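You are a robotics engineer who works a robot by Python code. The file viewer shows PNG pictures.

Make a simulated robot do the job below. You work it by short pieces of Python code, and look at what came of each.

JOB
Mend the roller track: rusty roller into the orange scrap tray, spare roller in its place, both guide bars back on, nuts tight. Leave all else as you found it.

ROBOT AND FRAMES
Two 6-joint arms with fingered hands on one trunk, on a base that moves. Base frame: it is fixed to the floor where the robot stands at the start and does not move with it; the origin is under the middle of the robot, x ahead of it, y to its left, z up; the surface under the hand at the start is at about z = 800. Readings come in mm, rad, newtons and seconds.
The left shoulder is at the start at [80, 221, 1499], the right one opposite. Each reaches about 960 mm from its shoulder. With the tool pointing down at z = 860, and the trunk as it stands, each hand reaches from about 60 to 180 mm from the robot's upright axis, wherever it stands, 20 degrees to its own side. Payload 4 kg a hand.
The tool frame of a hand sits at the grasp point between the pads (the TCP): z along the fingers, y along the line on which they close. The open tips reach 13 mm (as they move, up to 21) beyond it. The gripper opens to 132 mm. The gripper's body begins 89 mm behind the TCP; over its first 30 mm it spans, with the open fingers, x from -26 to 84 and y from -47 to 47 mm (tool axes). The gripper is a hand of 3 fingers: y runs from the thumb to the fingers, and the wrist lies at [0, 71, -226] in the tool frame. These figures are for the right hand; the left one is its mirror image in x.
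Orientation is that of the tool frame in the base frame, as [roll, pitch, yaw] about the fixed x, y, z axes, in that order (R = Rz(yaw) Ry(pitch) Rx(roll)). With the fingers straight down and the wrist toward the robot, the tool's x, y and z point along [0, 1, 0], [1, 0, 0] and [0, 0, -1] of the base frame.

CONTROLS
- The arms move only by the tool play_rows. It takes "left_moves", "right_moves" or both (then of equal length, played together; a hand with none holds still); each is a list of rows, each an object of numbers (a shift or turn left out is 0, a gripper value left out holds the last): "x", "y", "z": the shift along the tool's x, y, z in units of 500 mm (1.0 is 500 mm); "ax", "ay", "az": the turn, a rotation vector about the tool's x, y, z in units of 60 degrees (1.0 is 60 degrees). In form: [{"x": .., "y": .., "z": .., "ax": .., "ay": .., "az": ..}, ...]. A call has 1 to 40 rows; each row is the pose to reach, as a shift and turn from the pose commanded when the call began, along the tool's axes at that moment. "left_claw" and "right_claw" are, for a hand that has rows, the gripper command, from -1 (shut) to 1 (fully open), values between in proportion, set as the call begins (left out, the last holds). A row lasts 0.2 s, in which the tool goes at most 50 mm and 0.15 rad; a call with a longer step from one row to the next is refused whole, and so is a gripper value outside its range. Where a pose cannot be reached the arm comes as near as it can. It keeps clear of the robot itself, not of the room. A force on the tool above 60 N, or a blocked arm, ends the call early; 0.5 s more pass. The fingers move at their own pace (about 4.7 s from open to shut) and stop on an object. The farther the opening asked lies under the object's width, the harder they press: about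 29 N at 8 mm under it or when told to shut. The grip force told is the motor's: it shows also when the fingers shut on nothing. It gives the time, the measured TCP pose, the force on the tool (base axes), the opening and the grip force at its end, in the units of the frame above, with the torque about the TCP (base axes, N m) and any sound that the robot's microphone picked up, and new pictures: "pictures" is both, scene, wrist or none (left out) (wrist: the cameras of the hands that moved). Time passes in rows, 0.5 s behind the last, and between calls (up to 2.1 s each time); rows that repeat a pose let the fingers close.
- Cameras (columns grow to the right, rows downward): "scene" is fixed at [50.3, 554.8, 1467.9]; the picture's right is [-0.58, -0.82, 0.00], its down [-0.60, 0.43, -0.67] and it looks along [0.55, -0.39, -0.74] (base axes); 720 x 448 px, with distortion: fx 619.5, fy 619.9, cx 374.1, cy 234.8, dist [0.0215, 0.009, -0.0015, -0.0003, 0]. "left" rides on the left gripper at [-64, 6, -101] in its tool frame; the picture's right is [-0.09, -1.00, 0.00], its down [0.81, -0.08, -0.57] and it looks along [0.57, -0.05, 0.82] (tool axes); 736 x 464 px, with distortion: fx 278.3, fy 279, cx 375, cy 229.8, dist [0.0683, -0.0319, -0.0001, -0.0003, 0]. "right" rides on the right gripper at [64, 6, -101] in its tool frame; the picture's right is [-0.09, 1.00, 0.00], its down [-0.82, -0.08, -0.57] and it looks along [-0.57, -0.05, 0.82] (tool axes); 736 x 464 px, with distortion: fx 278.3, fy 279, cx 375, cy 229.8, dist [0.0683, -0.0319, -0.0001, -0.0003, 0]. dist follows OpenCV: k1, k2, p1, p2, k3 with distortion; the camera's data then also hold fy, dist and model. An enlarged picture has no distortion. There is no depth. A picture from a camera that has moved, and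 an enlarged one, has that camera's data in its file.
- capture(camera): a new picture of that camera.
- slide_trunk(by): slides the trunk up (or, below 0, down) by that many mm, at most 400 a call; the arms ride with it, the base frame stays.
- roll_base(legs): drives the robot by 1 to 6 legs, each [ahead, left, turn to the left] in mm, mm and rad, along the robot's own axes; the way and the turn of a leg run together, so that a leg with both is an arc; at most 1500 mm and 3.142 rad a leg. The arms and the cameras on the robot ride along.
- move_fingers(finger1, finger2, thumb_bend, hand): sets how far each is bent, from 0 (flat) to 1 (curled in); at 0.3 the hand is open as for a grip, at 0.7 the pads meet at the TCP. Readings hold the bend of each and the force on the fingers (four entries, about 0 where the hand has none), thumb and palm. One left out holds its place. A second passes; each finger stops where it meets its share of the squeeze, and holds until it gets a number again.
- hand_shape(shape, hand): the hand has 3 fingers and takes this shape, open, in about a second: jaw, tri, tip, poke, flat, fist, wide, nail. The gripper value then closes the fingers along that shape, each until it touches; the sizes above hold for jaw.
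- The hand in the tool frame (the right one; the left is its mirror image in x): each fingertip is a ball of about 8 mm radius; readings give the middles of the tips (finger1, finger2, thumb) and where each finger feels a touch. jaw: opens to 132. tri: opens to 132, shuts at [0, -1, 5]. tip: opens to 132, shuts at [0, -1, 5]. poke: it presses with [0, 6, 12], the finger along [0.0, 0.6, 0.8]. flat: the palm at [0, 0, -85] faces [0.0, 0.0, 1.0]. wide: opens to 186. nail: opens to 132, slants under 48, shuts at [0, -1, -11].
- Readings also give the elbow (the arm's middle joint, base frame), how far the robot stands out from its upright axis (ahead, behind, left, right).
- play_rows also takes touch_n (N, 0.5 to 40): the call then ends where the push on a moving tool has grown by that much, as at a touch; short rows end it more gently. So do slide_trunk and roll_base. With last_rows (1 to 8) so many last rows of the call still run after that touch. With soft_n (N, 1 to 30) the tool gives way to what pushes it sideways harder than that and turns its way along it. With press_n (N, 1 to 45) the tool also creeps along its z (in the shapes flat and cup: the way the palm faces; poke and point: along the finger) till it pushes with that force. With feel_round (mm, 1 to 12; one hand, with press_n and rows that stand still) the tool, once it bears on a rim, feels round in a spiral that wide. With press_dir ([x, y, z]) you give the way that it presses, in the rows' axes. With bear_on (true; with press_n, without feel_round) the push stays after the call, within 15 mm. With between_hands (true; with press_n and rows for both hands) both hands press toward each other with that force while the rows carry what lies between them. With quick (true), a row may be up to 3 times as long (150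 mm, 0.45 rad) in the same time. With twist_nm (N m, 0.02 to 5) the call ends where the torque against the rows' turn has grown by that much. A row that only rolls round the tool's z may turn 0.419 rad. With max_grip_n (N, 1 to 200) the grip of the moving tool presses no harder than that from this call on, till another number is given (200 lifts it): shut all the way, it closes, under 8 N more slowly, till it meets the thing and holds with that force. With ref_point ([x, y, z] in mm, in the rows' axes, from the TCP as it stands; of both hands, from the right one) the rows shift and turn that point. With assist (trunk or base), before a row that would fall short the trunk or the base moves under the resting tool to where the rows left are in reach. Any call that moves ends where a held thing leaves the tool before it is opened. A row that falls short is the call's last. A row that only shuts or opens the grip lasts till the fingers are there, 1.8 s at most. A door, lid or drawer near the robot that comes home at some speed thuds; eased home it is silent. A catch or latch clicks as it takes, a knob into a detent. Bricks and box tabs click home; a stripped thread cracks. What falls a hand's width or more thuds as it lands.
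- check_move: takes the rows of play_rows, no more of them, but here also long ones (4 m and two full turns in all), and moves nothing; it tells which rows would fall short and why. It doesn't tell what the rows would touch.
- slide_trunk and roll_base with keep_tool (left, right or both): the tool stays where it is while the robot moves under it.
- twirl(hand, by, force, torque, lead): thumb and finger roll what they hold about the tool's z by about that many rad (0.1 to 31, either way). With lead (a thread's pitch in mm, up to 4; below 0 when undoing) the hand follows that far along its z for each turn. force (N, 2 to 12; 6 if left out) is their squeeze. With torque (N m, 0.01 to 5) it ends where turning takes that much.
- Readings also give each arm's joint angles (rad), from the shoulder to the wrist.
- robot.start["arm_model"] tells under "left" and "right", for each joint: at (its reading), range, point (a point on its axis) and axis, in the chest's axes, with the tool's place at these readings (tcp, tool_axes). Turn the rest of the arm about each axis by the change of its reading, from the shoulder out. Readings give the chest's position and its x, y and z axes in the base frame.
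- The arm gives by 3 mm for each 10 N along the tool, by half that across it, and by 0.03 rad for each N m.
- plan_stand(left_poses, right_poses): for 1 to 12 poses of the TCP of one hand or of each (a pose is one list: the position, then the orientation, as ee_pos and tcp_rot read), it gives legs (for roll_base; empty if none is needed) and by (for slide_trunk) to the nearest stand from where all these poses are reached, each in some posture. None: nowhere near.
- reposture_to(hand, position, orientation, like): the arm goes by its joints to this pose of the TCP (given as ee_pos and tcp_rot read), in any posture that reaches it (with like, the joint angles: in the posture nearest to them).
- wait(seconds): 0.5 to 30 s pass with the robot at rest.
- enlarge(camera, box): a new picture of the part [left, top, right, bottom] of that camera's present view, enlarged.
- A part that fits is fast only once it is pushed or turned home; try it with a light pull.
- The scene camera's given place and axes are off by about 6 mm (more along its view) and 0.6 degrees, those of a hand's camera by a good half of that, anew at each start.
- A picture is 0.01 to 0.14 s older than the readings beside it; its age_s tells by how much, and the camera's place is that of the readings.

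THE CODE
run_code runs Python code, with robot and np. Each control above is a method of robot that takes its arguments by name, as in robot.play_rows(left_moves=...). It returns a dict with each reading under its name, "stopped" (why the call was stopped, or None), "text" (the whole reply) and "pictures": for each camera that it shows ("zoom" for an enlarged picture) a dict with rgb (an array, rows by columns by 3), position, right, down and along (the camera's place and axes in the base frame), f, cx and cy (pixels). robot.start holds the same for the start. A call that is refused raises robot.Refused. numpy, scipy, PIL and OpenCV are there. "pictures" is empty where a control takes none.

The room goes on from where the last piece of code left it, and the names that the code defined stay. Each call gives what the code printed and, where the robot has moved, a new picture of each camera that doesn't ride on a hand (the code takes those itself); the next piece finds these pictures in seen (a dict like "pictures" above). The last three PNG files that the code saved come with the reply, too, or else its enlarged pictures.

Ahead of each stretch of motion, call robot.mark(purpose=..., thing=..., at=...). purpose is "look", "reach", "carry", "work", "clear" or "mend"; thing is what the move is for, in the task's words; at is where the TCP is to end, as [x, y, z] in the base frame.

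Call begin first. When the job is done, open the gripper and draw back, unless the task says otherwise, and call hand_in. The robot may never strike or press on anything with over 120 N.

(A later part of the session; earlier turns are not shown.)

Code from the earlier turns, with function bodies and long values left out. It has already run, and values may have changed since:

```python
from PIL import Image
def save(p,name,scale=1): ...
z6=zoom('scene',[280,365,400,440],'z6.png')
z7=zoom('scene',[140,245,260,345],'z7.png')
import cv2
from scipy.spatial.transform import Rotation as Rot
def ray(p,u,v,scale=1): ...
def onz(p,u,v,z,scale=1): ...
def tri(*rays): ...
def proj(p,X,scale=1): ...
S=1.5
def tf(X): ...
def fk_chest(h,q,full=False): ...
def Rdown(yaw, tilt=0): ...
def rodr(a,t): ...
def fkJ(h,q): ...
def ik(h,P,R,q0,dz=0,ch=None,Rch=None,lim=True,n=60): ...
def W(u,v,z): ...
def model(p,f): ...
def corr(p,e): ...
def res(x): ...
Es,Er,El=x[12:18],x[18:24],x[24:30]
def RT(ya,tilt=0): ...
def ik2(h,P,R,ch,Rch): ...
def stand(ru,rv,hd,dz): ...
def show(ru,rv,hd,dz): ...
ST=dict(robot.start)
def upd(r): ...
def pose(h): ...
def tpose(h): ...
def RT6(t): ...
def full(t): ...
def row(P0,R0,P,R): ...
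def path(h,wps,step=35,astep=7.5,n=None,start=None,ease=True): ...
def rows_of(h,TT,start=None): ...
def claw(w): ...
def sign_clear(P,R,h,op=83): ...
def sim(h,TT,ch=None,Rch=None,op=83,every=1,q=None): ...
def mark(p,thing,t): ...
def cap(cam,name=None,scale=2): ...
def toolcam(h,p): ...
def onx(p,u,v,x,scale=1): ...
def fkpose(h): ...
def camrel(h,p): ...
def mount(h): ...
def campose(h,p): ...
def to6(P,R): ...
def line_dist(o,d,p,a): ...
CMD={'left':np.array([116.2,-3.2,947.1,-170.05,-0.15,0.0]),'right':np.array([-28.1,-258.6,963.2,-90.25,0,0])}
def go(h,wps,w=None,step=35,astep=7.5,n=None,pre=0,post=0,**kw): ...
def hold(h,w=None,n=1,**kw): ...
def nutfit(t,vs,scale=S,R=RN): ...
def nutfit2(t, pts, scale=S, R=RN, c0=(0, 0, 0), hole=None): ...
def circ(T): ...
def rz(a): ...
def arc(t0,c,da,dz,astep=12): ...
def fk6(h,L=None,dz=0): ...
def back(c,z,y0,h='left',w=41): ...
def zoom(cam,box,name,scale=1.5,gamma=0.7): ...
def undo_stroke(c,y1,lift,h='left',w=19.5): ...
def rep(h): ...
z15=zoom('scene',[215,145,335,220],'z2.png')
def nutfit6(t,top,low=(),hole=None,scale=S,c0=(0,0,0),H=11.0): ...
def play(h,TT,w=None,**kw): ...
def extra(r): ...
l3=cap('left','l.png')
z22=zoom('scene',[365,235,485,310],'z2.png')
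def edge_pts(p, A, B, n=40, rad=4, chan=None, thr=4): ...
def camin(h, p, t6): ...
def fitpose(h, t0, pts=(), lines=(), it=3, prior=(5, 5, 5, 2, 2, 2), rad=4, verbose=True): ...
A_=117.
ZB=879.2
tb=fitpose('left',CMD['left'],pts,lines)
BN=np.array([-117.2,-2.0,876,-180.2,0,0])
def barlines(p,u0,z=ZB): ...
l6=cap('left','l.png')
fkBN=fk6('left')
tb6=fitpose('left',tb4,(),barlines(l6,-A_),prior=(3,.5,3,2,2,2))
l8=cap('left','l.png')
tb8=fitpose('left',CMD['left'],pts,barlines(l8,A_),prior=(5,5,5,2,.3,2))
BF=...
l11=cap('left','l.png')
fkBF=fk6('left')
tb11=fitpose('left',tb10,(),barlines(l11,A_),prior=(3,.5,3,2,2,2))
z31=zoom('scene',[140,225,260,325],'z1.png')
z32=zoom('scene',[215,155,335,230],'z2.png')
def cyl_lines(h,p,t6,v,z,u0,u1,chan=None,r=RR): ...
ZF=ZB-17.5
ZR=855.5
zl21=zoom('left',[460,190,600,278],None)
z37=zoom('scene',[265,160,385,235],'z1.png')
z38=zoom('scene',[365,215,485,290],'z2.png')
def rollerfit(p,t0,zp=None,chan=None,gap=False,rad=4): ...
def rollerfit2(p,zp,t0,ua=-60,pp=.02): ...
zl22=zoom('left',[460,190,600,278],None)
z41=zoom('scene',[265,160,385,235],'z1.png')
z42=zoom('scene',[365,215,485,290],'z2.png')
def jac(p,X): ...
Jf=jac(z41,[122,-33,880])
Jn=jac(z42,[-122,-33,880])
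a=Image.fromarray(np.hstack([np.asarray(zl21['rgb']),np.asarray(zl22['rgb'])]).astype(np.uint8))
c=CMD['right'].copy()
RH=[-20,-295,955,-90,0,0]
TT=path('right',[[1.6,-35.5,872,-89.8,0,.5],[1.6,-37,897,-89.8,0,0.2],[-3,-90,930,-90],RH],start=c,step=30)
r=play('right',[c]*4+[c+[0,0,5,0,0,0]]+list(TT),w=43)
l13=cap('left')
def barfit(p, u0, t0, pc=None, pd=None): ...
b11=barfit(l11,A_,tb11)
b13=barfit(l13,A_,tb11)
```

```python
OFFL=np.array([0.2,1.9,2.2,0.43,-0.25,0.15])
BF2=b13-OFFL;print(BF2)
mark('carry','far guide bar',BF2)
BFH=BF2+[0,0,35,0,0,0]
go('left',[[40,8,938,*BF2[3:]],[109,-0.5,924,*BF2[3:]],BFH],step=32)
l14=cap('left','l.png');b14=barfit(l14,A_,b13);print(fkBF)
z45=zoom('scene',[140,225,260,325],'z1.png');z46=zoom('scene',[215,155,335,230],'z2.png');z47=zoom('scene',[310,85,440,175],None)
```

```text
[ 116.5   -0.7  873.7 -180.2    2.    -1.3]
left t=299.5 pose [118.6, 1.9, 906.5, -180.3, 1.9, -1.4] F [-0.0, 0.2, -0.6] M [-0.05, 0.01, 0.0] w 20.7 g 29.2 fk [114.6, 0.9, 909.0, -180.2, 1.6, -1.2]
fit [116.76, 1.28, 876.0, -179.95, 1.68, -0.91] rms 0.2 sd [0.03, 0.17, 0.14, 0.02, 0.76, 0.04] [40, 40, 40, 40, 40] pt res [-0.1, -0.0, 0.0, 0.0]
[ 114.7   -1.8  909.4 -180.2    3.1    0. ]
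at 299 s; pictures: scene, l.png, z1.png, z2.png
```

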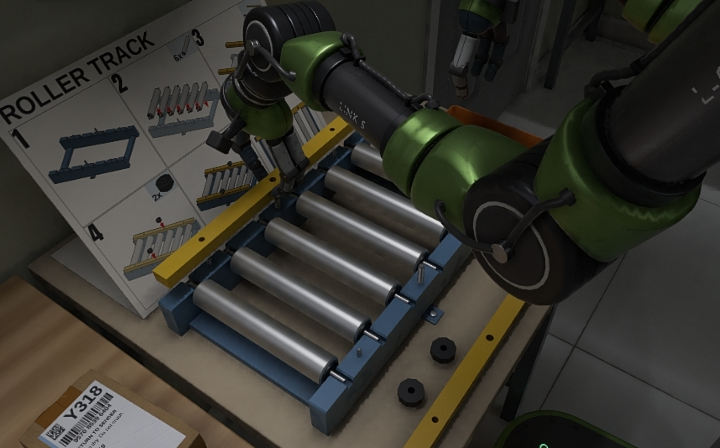

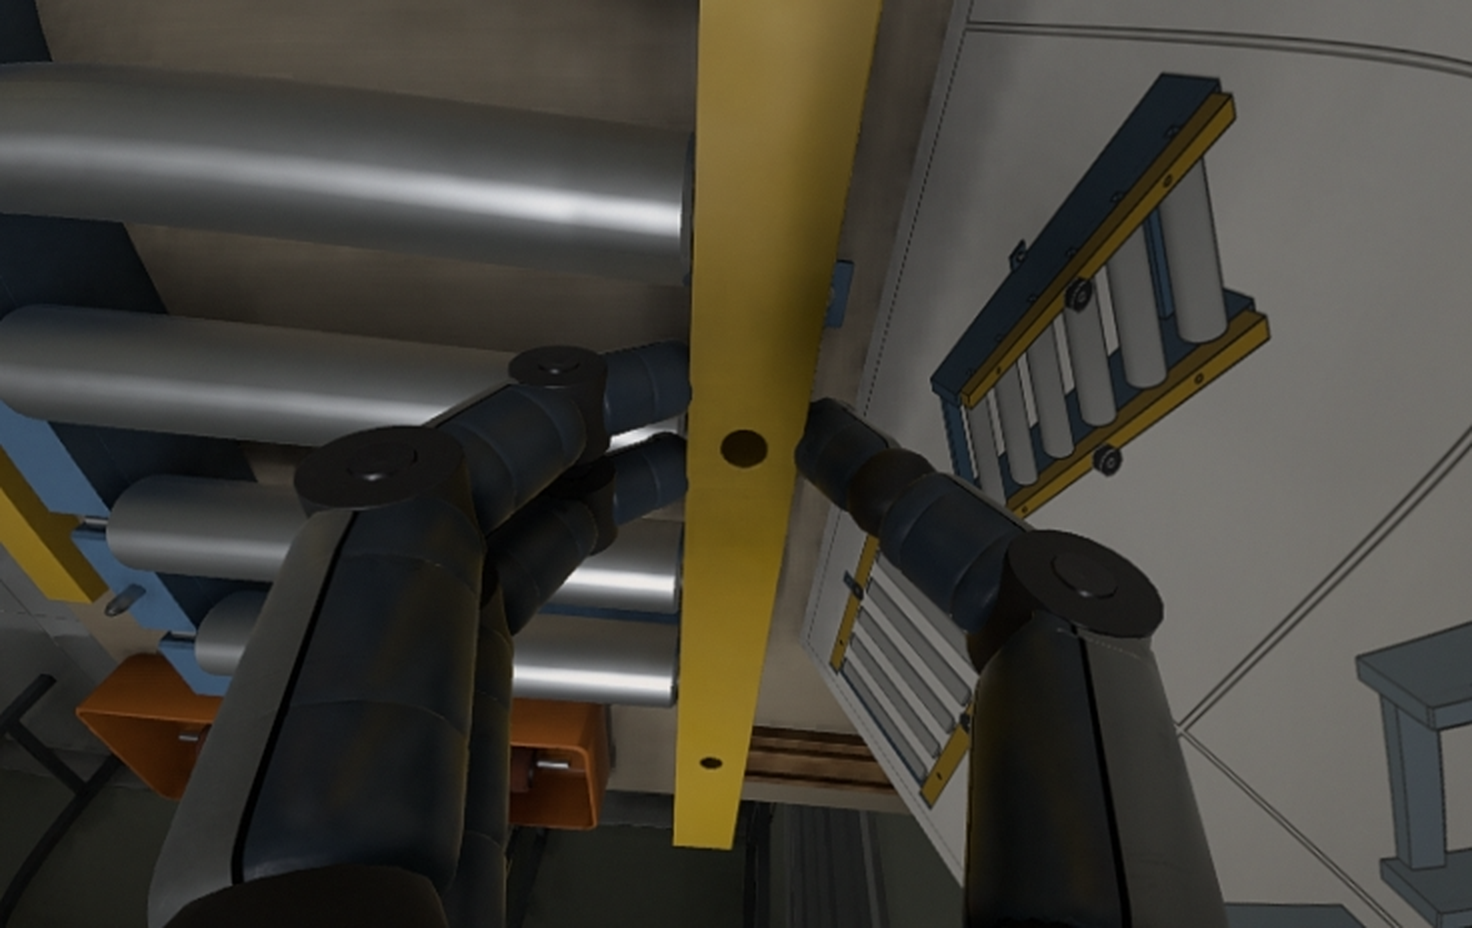

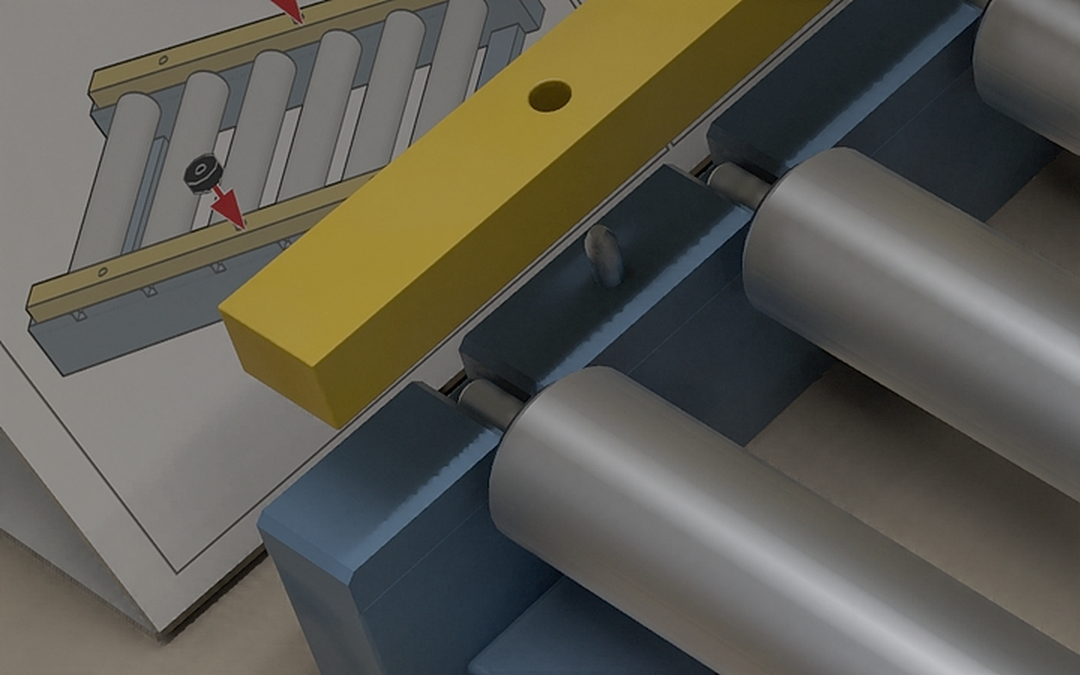

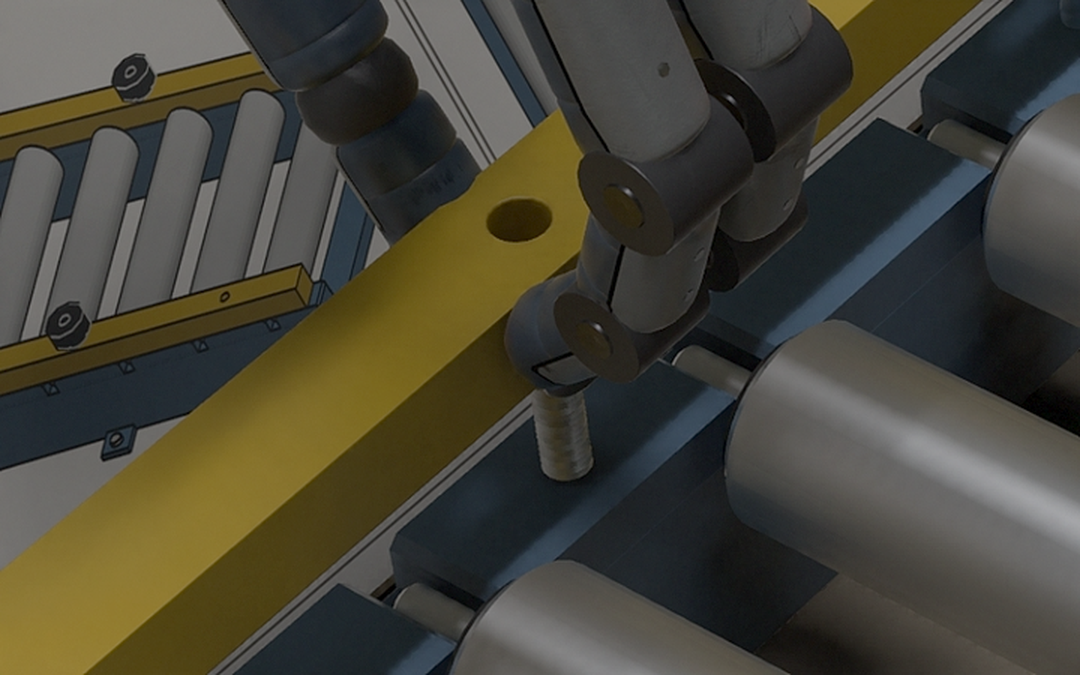

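```python
def barfit(p,u0,t0,tp=2,hole0=True,verbose=True):
    pts=[]
    for v in ((0,-132) if hole0 else (-132,)):
        uv=proj(camin('left',p,t0),[u0,v,ZB])[0];im=np.asarray(p['rgb'],float)[...,0]
        R_=17 if v==0 else 9;x0,y0=int(round(uv[0]))-R_,int(round(uv[1]))-R_
        sub=cv2.resize(im[y0:y0+2*R_+1,x0:x0+2*R_+1],None,fx=6,fy=6,interpolation=cv2.INTER_CUBIC)
        bg=np.median(np.r_[sub[0],sub[-1],sub[:,0],sub[:,-1]]);m=(sub<bg*0.78).astype(np.uint8)
        cs=max(cv2.findContours(m,cv2.RETR_EXTERNAL,cv2.CHAIN_APPROX_NONE)[0],key=cv2.contourArea);e=cv2.fitEllipse(cs)
        pts.append((p,x0+(e[0][0]+.5)/6-.5,y0+(e[0][1]+.5)/6-.5,1,[u0,v,ZB]))
    return fitpose('left',t0,pts,barlines(p,u0),prior=(3,3 if hole0 else .3,3,2,tp,2),verbose=verbose)
def rays_all(c,uv):
    K=np.array([[c['f'],0,c['cx']],[0,c.get('fy',c['f']),c['cy']],[0,0,1.]])
    xy=cv2.undistortPointsIter(uv.reshape(-1,1,2).astype(float),K,np.array(c['dist'],float),None,None,(3,50,1e-9))[:,0]
    return c['along']+xy[:,:1]*c['right']+xy[:,1:]*c['down']
SN=np.array([-(930.3-808.8),0,231.4-164]);SN/=np.linalg.norm(SN);SP0=np.array([164,0,808.8])
def relpose(pa,ta,pb,tb_,regions):
    # regions: (polygon in 2x px of picture a, plane point, normal)
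    ga=cv2.cvtColor(np.asarray(pa['rgb']).astype(np.uint8),cv2.COLOR_RGB2GRAY).astype(np.float32);gb=cv2.cvtColor(np.asarray(pb['rgb']).astype(np.uint8),cv2.COLOR_RGB2GRAY).astype(np.float32)
    ca=camin('left',pa,ta);t=full(tb_)
    for it in range(2):
        cb=camin('left',pb,t);pts=[]
        for poly,P0,N in regions:
            m=np.zeros(ga.shape,np.uint8);cv2.fillPoly(m,[(np.array(poly)/2).astype(np.int32)],255)
            F=cv2.goodFeaturesToTrack(ga,25,0.08,9,mask=m)
            for f in ([] if F is None else F[:,0]):
                g=np.stack(np.meshgrid(np.arange(-14,14.1,.25),np.arange(-14,14.1,.25)),-1)+f;D=rays_all(ca,g)
                X=ca['position']+D*(((np.array(P0)-ca['position'])@N)/(D@N))[:,None];ub=proj(cb,X).reshape(g.shape).astype(np.float32)
                if ub.min()<0 or ub[...,0].max()>735 or ub[...,1].max()>463:continue
                A=cv2.remap(ga,g[...,0].astype(np.float32),g[...,1].astype(np.float32),cv2.INTER_LINEAR)[28:-28,28:-28];B=cv2.remap(gb,ub[...,0],ub[...,1],cv2.INTER_LINEAR)
                R_=cv2.matchTemplate(B,A,cv2.TM_CCOEFF_NORMED);_,mx,_,loc=cv2.minMaxLoc(R_)
                if mx>0.88: uv=ub[loc[1]+28,loc[0]+28];pts.append((pb,uv[0],uv[1],1,X.reshape(113,113,3)[56,56]))
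        t=fitpose('left',t,pts,prior=(10,10,10,3,3,3),verbose=False)
        e=np.array([np.linalg.norm(proj(camin('left',pb,t),p[4])[0]-p[1:3]) for p in pts]);keep=e<max(0.5,2.5*np.median(e))
        t=fitpose('left',t,[p for p,k in zip(pts,keep) if k],prior=(10,10,10,3,3,3),verbose=False)
    print('rel',t.round(2).tolist(),len(pts),keep.sum(),'med err',np.median(e).round(2));return t
def T44(t):
    M=np.eye(4);M[:3,:3]=Rot.from_euler('xyz',[180-t[4],t[5],t[3]+90],degrees=True).as_matrix();M[:3,3]=t[:3];return M
def baroff(th_,b,u0):
    M=T44(th_)@np.linalg.inv(T44(b));o=[(M@[u0,v,ZF,1])[:3]-[u0,v,ZF] for v in (132,0,-132)]
    print('bottom of holes off by (left,centre,right)',np.round(o,2).tolist(),'rot',Rot.from_matrix(M[:3,:3]).as_rotvec(degrees=True).round(2).tolist());return np.array(o)
Z3=np.array([0,0,1.])
reg8=[([(950,400),(1230,40),(1360,60),(1400,390),(1190,540),(1080,530),(980,450)],SP0,SN),([(880,560),(985,680),(970,880),(930,880),(830,720)],SP0,SN),([(845,265),(880,265),(870,360),(840,360)],[0,0,809],Z3),([(30,600),(130,600),(140,700),(40,760)],[0,0,855],Z3)]
h11=relpose(l8,tb8,l11,BF+OFFL+[0,0,34,0,0,0],reg8[:3]);baroff(h11,b11,A_)
h14=relpose(l8,tb8,l14,CMD['left']+OFFL+[1,1.5,-1,0,0,0],reg8[:3]);baroff(h14,b14,A_)
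def sceneoff(p,uv,pref,uvref,dz):
    return tf(onz(corr(p,Es),*uv,ZB+dz,S))-tf(onz(corr(pref,Es),*uvref,ZB,S))
for dz in (33,34,35):print(dz,'centre',sceneoff(z46,(519.5,220),z15,(555,470),dz),'ref',sceneoff(z32,(533,209),z15,(555,470),dz),'left',sceneoff(z45,(550,96),z7,(592,79),dz),'ref',sceneoff(z31,(559.5,82),z7,(592,79),dz))
```

```text
rel [117.96, 0.35, 911.0, -179.71, 3.0, 0.09] 36 36 med err 0.01
bottom of holes off by (left,centre,right) [[-0.0, -0.77, 35.82], [0.31, -0.77, 35.27], [0.62, -0.77, 34.73]] rot [0.24, -2.38, 0.13]
rel [117.02, 2.71, 910.04, -179.74, 1.5, -1.16] 37 37 med err 0.02
bottom of holes off by (left,centre,right) [[-0.19, 1.37, 33.47], [0.31, 1.37, 34.05], [0.81, 1.37, 34.62]] rot [-0.25, -0.17, 0.22]
33 centre [ 1.1  1.1 33. ] ref [ 1.1 -1.9 33. ] left [ 0.7  1.1 33. ] ref [ 1.8 -2.3 33. ]
34 centre [ 0.3  1.9 34. ] ref [ 0.3 -1.1 34. ] left [-0.2  1.7 34. ] ref [ 0.9 -1.8 34. ]
35 centre [-0.5  2.7 35. ] ref [-0.6 -0.3 35. ] left [-1.   2.2 35. ] ref [ 0.1 -1.2 35. ]
at 299 s; pictures: none, as the robot has not moved
```

```python
t=CMD['left']+[-0.3,-1.6,-1.5,-0.17,0.1,0.25];t2=t.copy();t2[2]=CMD['left'][2]-38
TT=[t,t+[0,0,-1.5,0,0,0]]+list(np.linspace(t+[0,0,-4,0,0,0],t2,11))
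r=play('left',TT,touch_n=5)
l15=cap('left','l.png');z48=zoom('scene',[140,245,260,345],'z1.png');z49=zoom('scene',[215,145,335,220],'z2.png')
h15=relpose(l8,tb8,l15,CMD['left']+OFFL,reg8[:3])
```

```text
left t=302.5 pose [118.0, 0.4, 872.6, -180.1, 1.8, -1.2] F [-0.4, 0.1, 2.8] M [0.02, 0.06, 0.01] w 21.1 g 29.2 fk [115.4, -1.6, 873.8, -180.2, 1.6, -1.2]
rel [117.6, 0.7, 875.24, -179.74, 1.53, -1.12] 34 34 med err 0.08
at 303 s; pictures: scene, l.png, z1.png, z2.png
```

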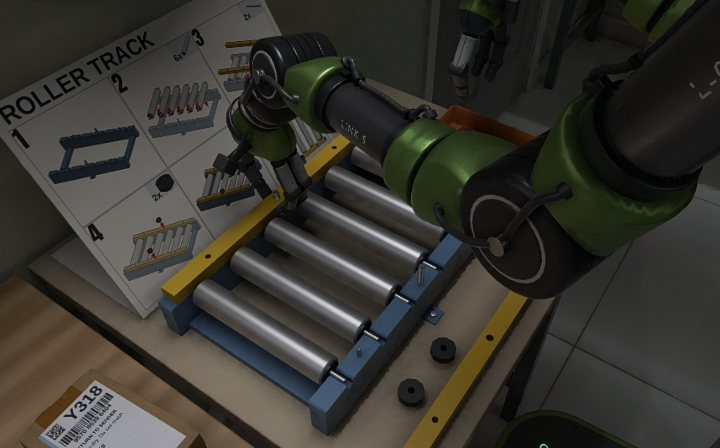

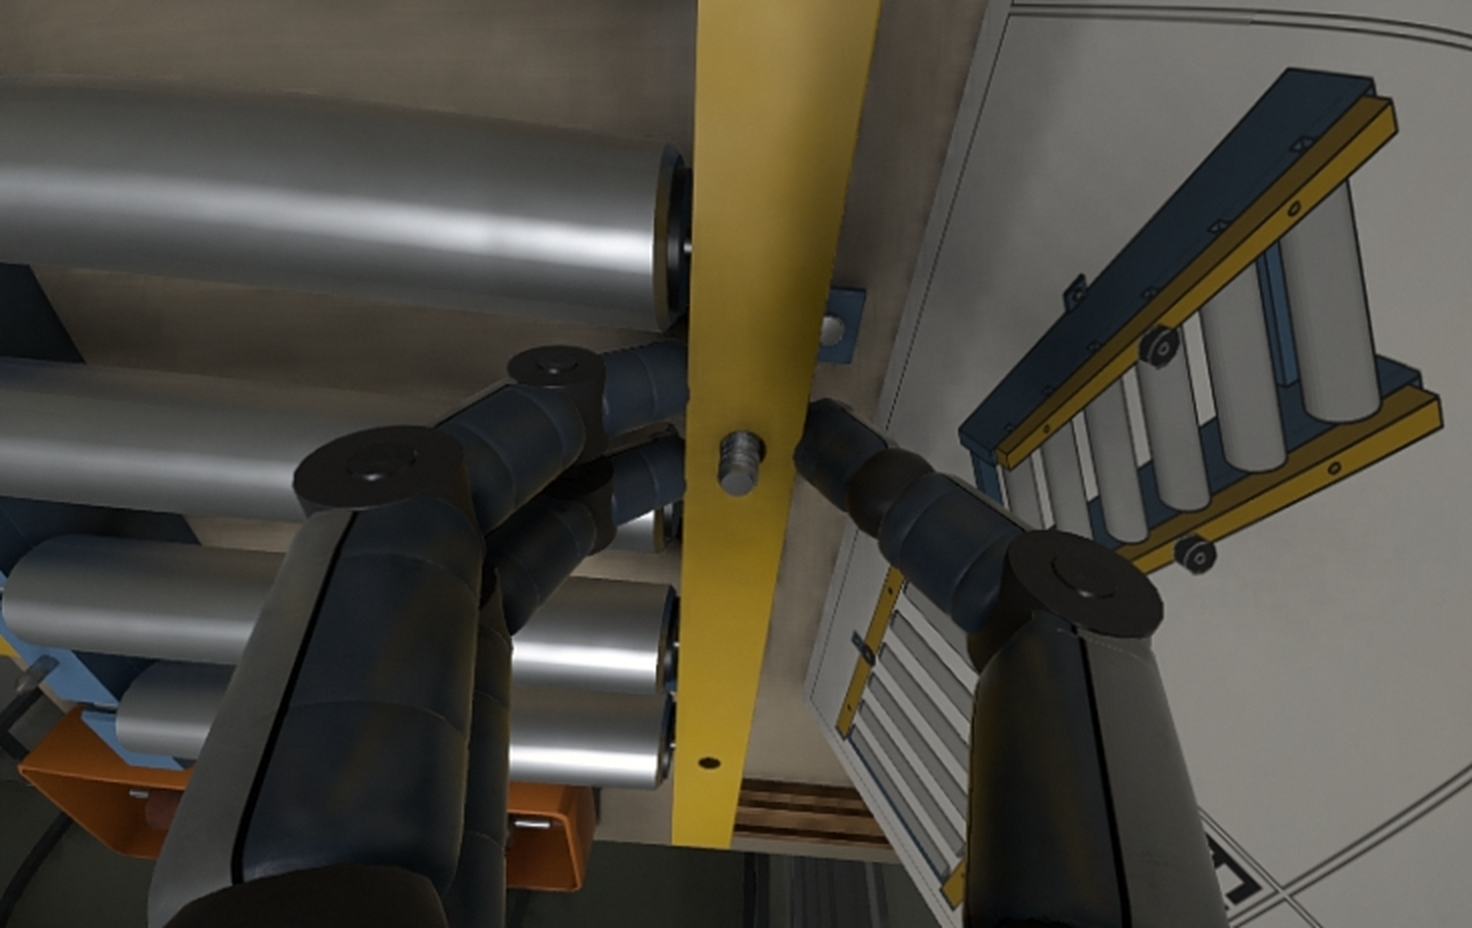

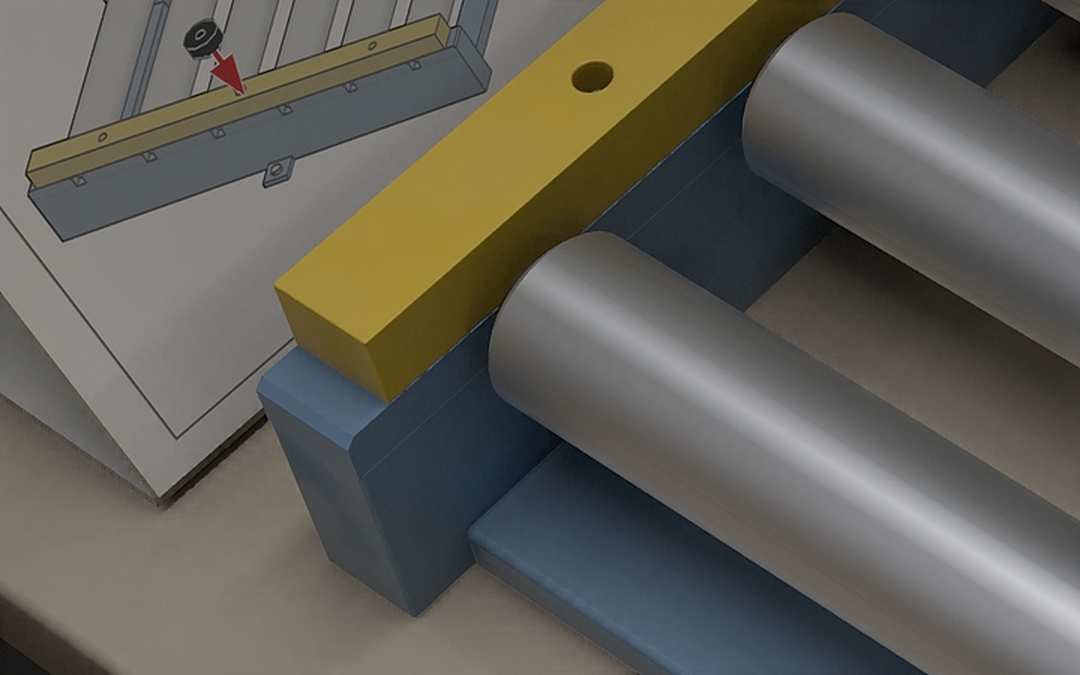

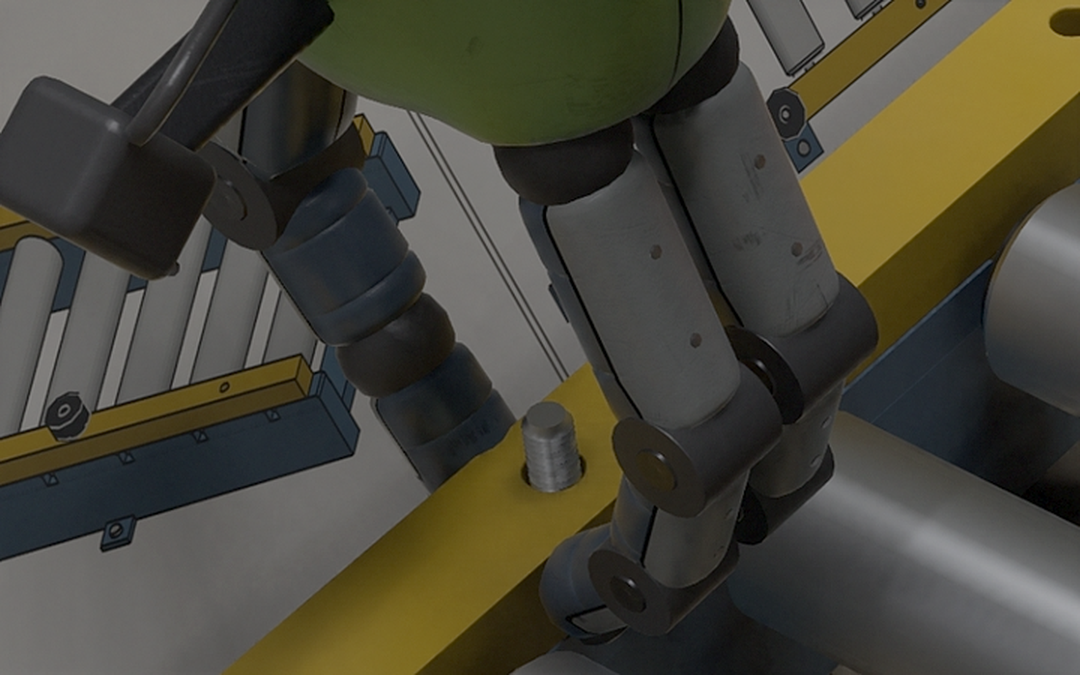

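```python
c=CMD['left'].copy();c[2]+=0.8
PB2=np.array([-222,-2.5,819.8,-180.2,0.8,0])
mark('reach','near guide bar',PB2)
TT=path('left',[[c[0],c[1],898,*c[3:]],[90,-2,922,-180.2,1.5,-.6],[-140,-2,922,-180.2,.8],[-214,-2.5,890,-180.2,.8],[-222,-2.5,845,-180.2,.8],PB2],start=c,step=32)
r=play('left',[c]*4+list(TT),w=39)
l16=cap('left','l.png');b16=barfit(l16,-A_,tb6+[0,0,1.5,0,-2.2,0],tp=.3)
z48=zoom('scene',[140,245,260,345],'z1.png');z50=zoom('scene',[310,85,440,175],'z2.png');z49=zoom('scene',[215,145,335,220],None)
```

```text
left t=308.6 pose [-219.8, 0.1, 818.9, -180.0, 0.6, -0.1] F [-0.4, -0.1, 0.8] M [-0.02, 0.01, 0.01] w 39.4 g 0.0 fk [-221.8, -2.0, 818.7, -180.1, 0.4, -0.0]
fit [-116.55, -0.17, 877.41, -179.59, 0.78, 0.07] rms 0.16 sd [0.02, 0.16, 0.14, 0.02, 0.28, 0.04] [40, 40, 40, 40, 40] pt res [-0.1, 0.0, -0.2, -0.0]
at 309 s; pictures: scene, l.png, z1.png, z2.png
```

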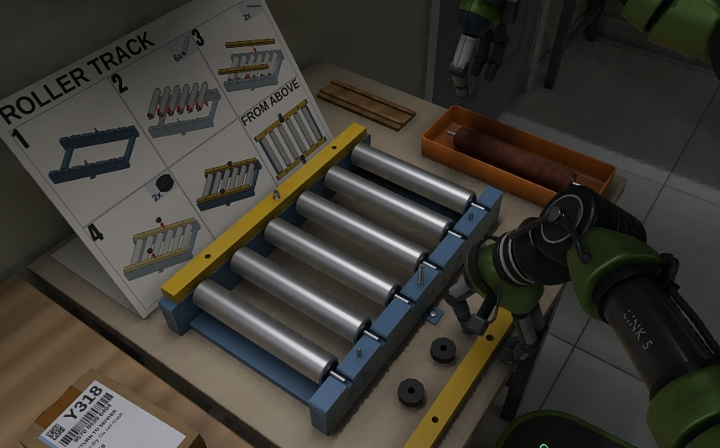

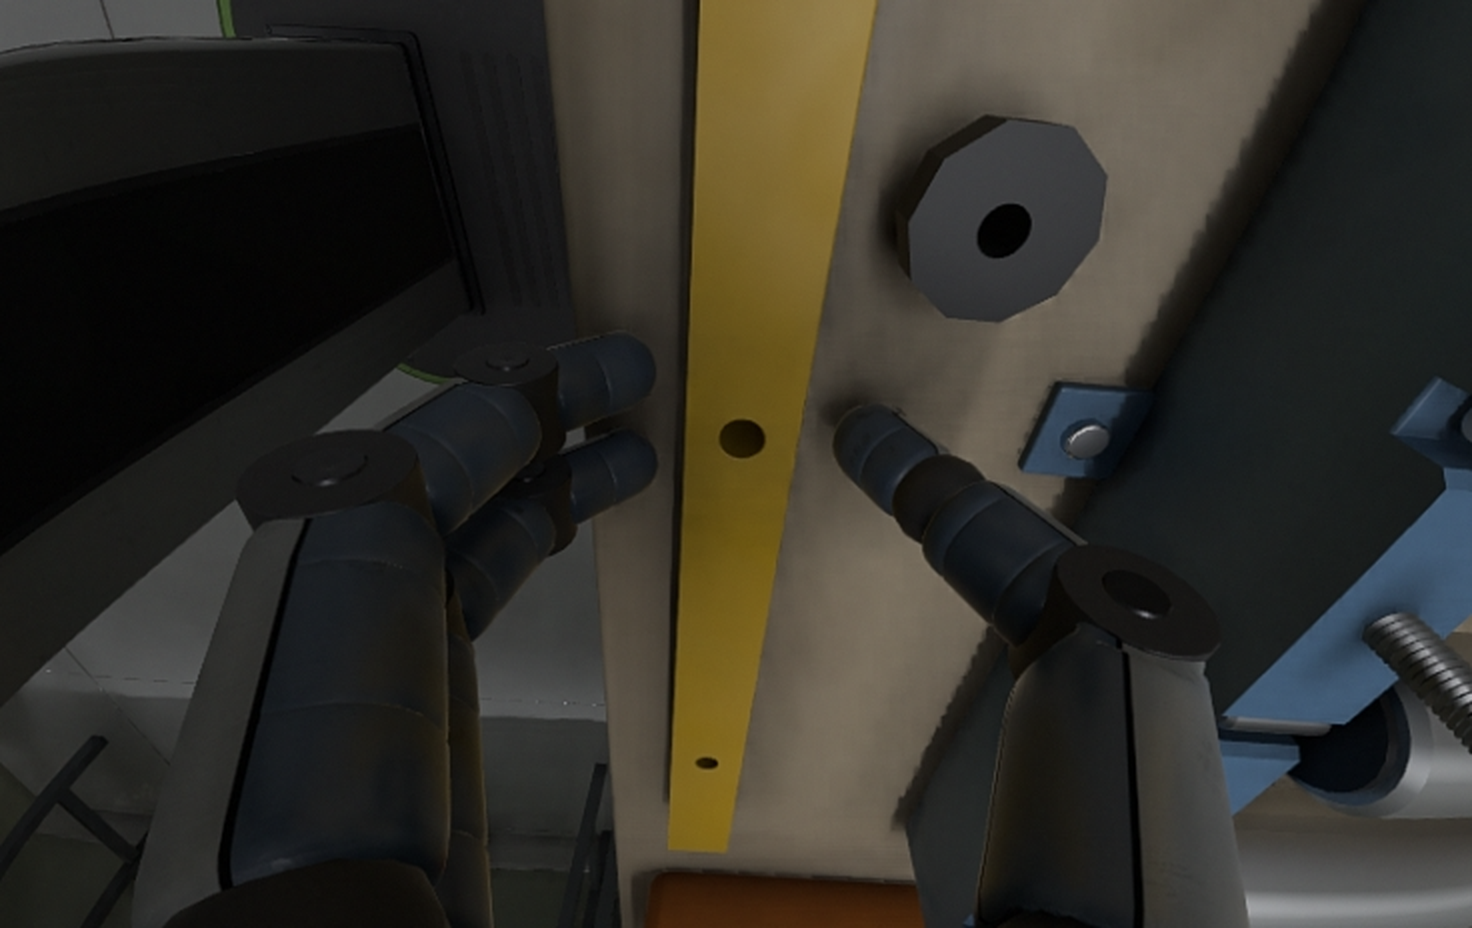

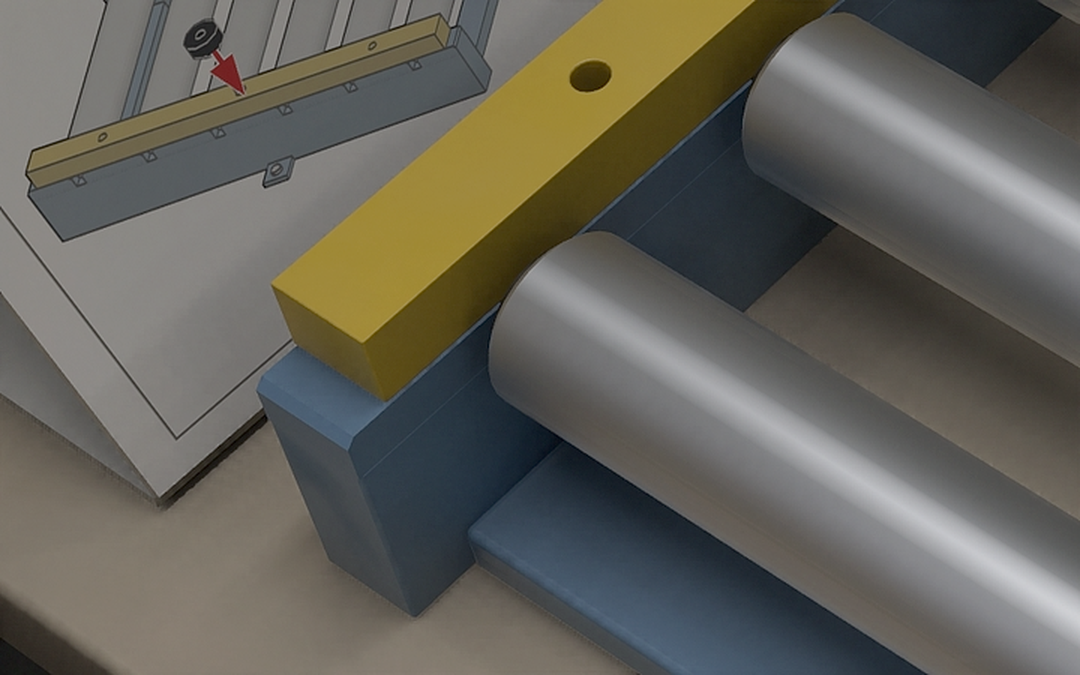

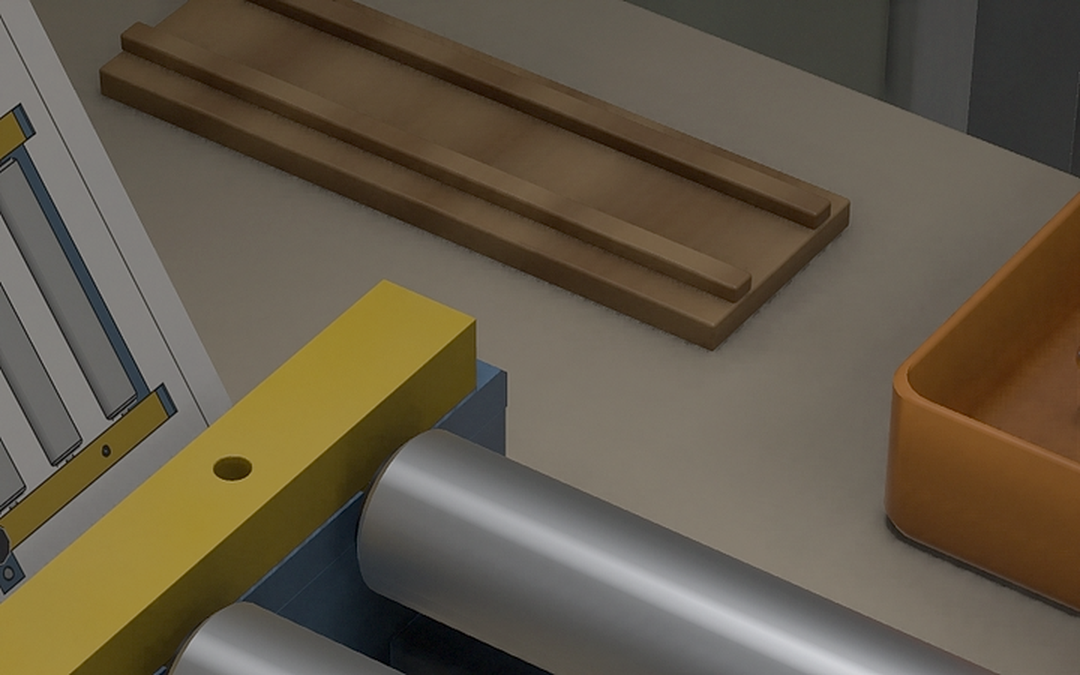

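```python
play('left',[PB2+[0,0.4,0,0,0,0]]*5,w=12);print(ST['left_fingertips'],ST['left_finger forces'])
l17=cap('left');b17=barfit(l17,-A_,b16+[0,.4,-1,0,2,0])
OFFN=np.array([0.5,2.2,0.3,0.35,-0.1,0.2])
BN2=b17-OFFN;BN2[4]=np.clip(BN2[4],0,3.5);print(BN2)
mark('carry','near guide bar',BN2)
if 19<ST['left_gripper_width']<25:
    go('left',[[-222,-2,845,-180.2,1.2,0],[-208,-2,900,*BN2[3:]],[-160,-2,922,*BN2[3:]],BN2+[-4,0,44,0,0,0],BN2+[0,0,35,0,0,0]],step=22)
    l18=cap('left','l.png');b18=barfit(l18,-A_,b17);print(fkBN)
    z51=zoom('scene',[280,315,440,415],'z1.png');z52=zoom('scene',[365,215,485,290],'z2.png')
    reg3=[([(415,40),(585,40),(585,215),(415,215)],[0,0,823.3],Z3),([(625,260),(660,260),(660,330),(625,330)],[0,0,809],Z3),([(900,880),(965,880),(965,920),(900,920)],[0,0,841],Z3)]
```

```text
>> left_mean force [0.0, 0.08, -0.01]
  >> right_mean force [-0.11, -0.1, -0.24]
left t=310.4 pose [-219.3, 0.4, 817.5, -180.1, 0.6, -0.1] F [0.7, -0.5, 0.2] M [-0.01, -0.01, 0.0] w 24.0 g 28.8 fk [-222.1, -1.4, 818.3, -180.2, 0.4, -0.1]
[[-11.6, 18.0, 4.3], [11.2, 17.4, 5.5], [0.0, -16.6, 1.7]] [12.4, 13.3, 0.0, 0.0, 25.6, 0.0]
fit [-116.4, 0.22, 875.72, -179.8, 3.84, -0.04] rms 0.15 sd [0.03, 0.16, 0.14, 0.02, 0.77, 0.04] [40, 40, 40, 40, 40] pt res [-0.1, 0.0, -0.1, 0.0]
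[-116.9   -2.   875.4 -180.2    3.5   -0.2]
left t=312.9 pose [-113.9, -1.8, 909.2, -180.1, 3.5, -0.2] F [1.2, -0.2, -1.4] M [-0.01, -0.02, -0.02] w 23.7 g 28.9 fk [-118.0, -2.0, 909.3, -180.2, 3.4, -0.2]
fit [-115.05, -5.62, 868.4, -180.5, 4.11, -2.07] rms 1.37 sd [0.16, 0.45, 0.58, 0.06, 0.75, 0.13] [11, 29, 40, 40] pt res [-0.1, 0.0, -0.4, 1.7]
[-119.    -2.7  909.8 -180.1   -0.2    0.1]
at 313 s; pictures: scene, l.png, z1.png, z2.png
```

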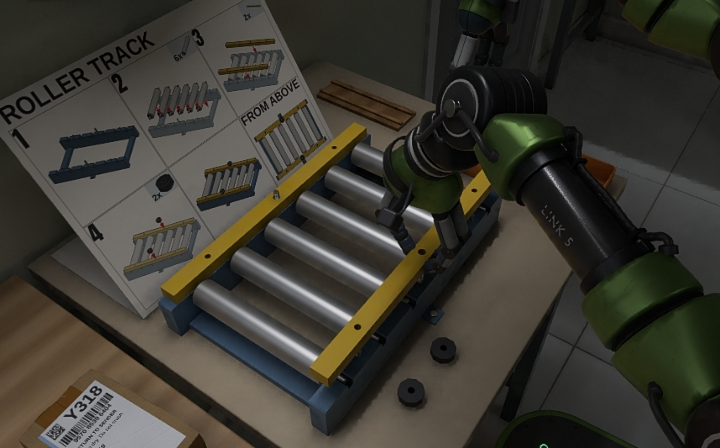

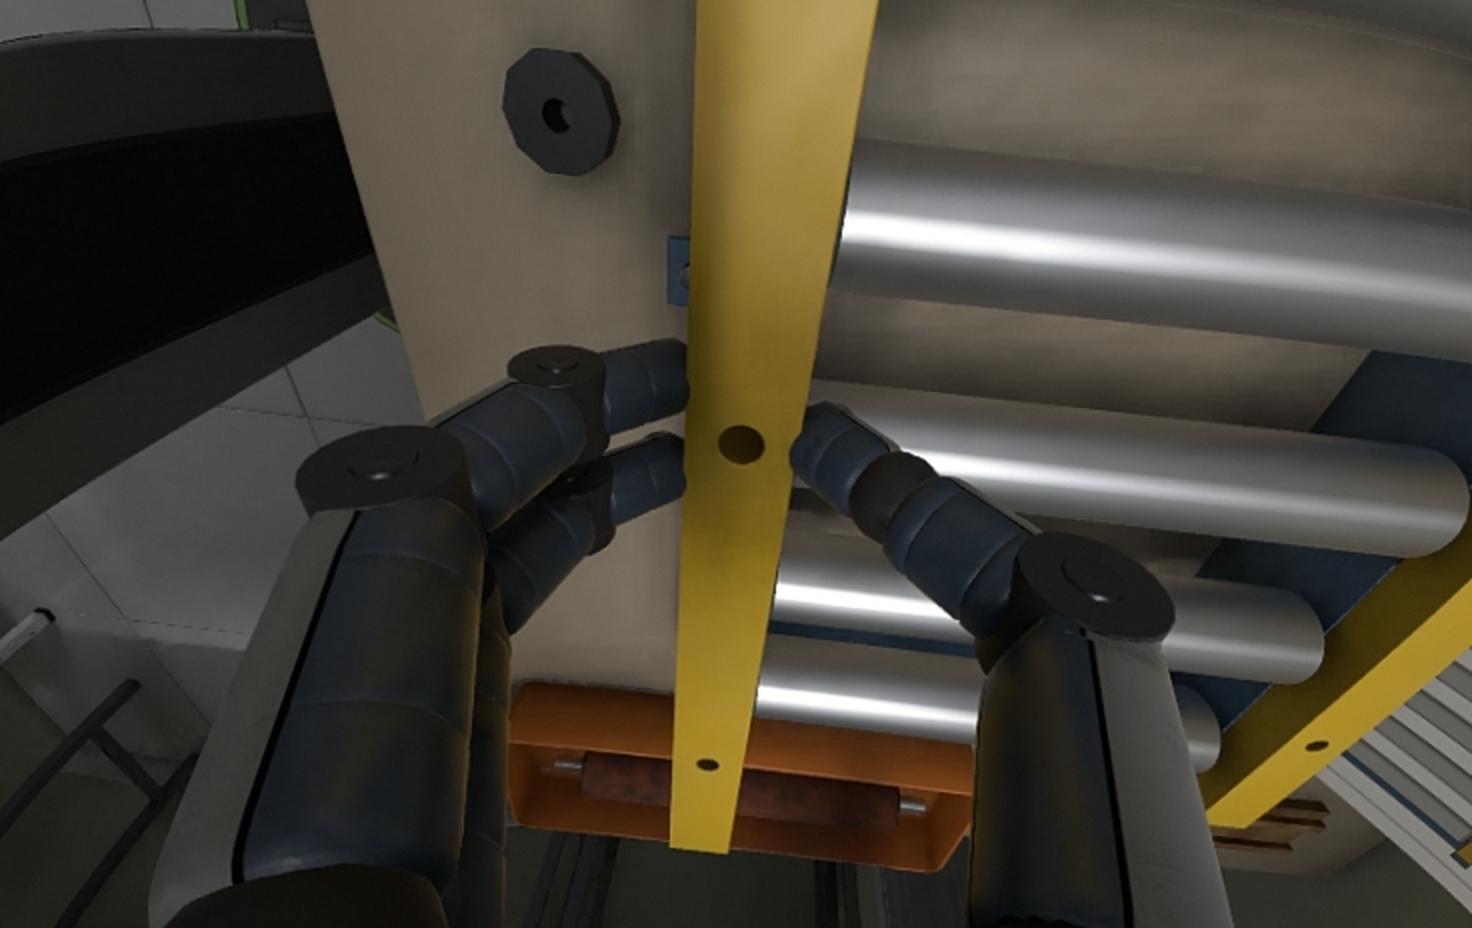

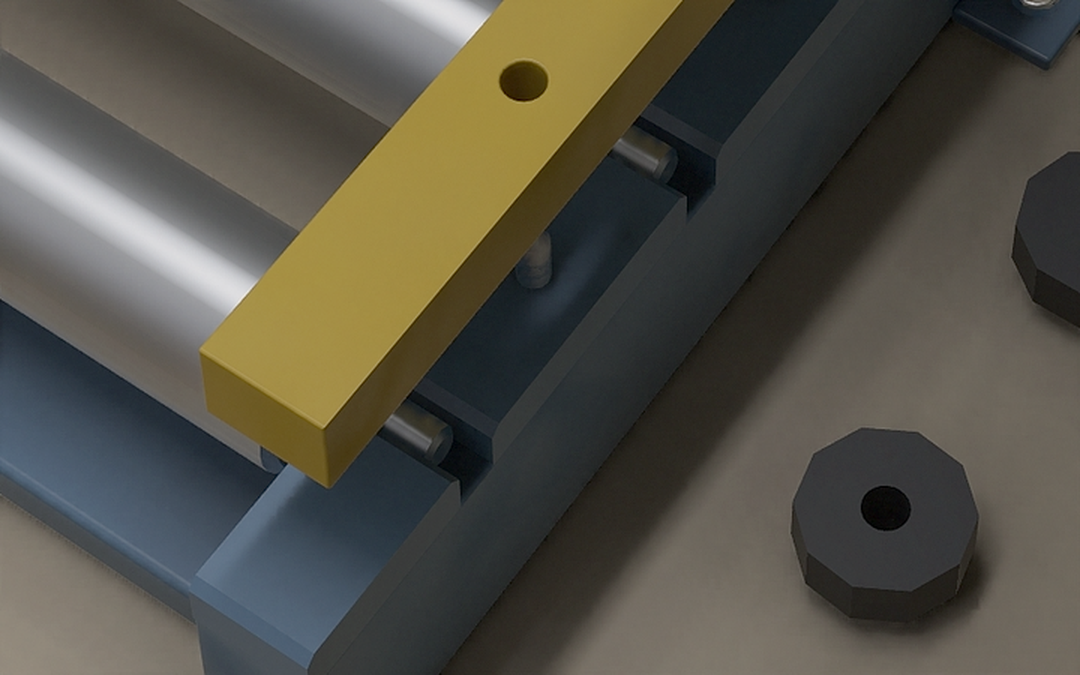

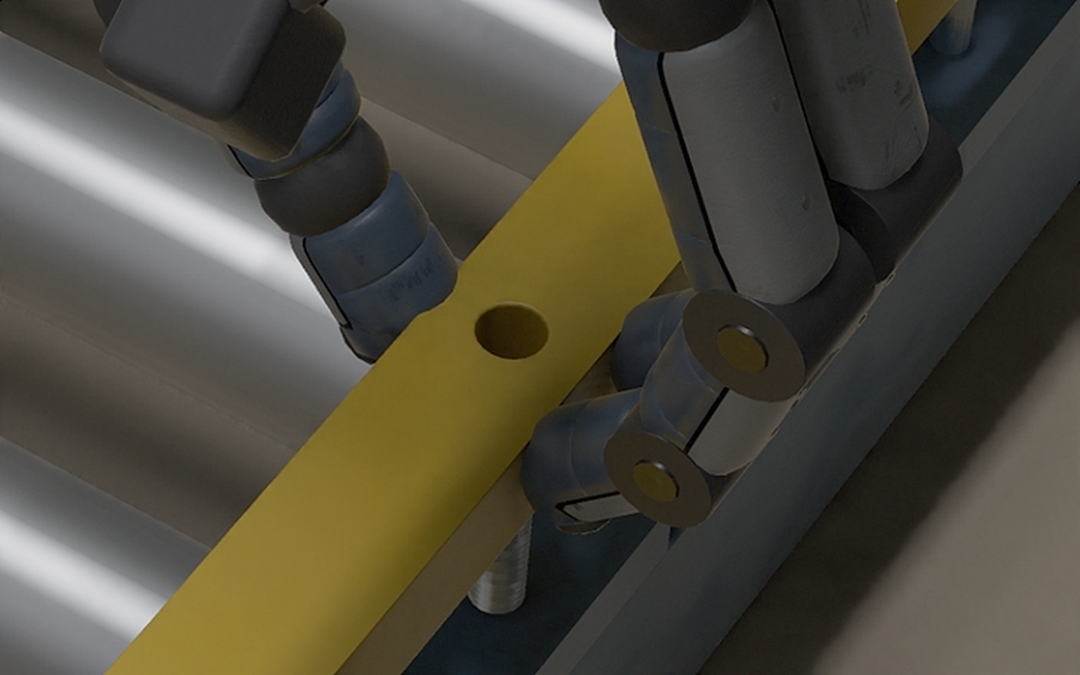

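```python
b18=fitpose('left',b17,[(l18,741.5,444.5,2,[-A_,0,ZB]),(l18,707.5,765,2,[-A_,-132,ZB])],barlines(l18,-A_),prior=(3,3,3,2,2,2))
c=camin('left',l3,tb)
Xn=onz(c,492.5,134,823.3,2);Xt1=onz(c,636,271,809,2);Xt2=onz(c,637,347,809,2);print(Xn,Xt1,Xt2)
Xf=onz(c,1357,805,ZB,2);Xc=onz(c,1278,882,ZB,2);print(Xf,Xc)
sh=np.array([.7,-.1,0])
h18=fitpose('left',CMD['left']+OFFN,[(l18,557,116,2,Xn),(l18,667,237,2,Xt1),(l18,668,304,2,Xt2),(l18,1317,746,2,Xf+sh),(l18,1245,826,2,Xc+sh)],prior=(3,3,1,.5,.3,.2))
baroff(h18,b18,-A_)
h6=fitpose('left',BN+[0,0,35,0,0,0]+OFFN,[(l6,536.5,114,2,Xn),(l6,651,236,2,Xt1),(l6,652,303,2,Xt2),(l6,1287,712,2,Xf),(l6,1222,794,2,Xc)],prior=(3,3,1,.5,.3,.2))
b6=fitpose('left',tb6,[(l6,739.5,448.5,2,[-A_,0,ZB]),(l6,704.5,772.5,2,[-A_,-132,ZB])],barlines(l6,-A_),prior=(3,3,3,2,2,2));baroff(h6,b6,-A_)
for dz in (34,35,36):print(dz,'centre',sceneoff(z52,(511.5,331.5),z22,(504,333.5),dz),'left end',sceneoff(z51,(200,349),z6,(294,193),dz),sceneoff(z51,(325,430),z6,(454,296),dz))
```

```text
fit [-116.7, 0.42, 875.94, -179.75, 3.71, -0.45] rms 0.19 sd [0.03, 0.16, 0.14, 0.02, 0.76, 0.04] [40, 40, 40, 40, 40] pt res [-0.3, 0.0, -0.1, -0.3]
[-180.6   44.7  823.3] [-150.3   12.2  809. ] [-150.6  -11.8  809. ]
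[ 117.  -132.   879.2] [ 130.  -198.4  879.2]
fit [-115.97, 0.19, 910.86, -179.6, 3.36, -0.3] rms 1.64 sd [0.34, 0.22, 0.43, 0.05, 0.14, 0.14] [] pt res [-0.4, -0.0, 0.9, -0.3, -0.3, 0.2, -0.9, -0.0, 0.9, 0.1]
bottom of holes off by (left,centre,right) [[0.48, -0.19, 35.26], [0.82, -0.19, 34.92], [1.17, -0.19, 34.57]] rot [0.15, -0.35, 0.15]
fit [-116.23, -0.58, 911.76, -179.61, 0.04, 0.11] rms 1.26 sd [0.33, 0.22, 0.43, 0.05, 0.14, 0.14] [] pt res [-0.2, -0.0, 0.4, -0.4, -0.2, 0.4, -0.7, 0.2, 0.7, -0.1]
fit [-116.3, 0.64, 874.68, -179.51, 2.77, 0.14] rms 0.24 sd [0.04, 0.16, 0.14, 0.02, 0.77, 0.04] [40, 40, 40, 40, 40] pt res [-0.3, -0.0, -0.5, 0.1]
bottom of holes off by (left,centre,right) [[0.94, -1.22, 37.05], [0.69, -1.22, 37.07], [0.44, -1.22, 37.08]] rot [-0.01, -2.73, -0.11]
34 centre [ 2.5 -2.2 34. ] left end [ 2.8 -2.2 34. ] [ 2.3 -1.9 34. ]
35 centre [ 2.1 -1.4 35. ] left end [ 2.3 -1.7 35. ] [ 1.9 -1.4 35. ]
36 centre [ 1.7 -0.6 36. ] left end [ 1.9 -1.3 36. ] [ 1.5 -1.  36. ]
at 313 s; pictures: none, as the robot has not moved
```

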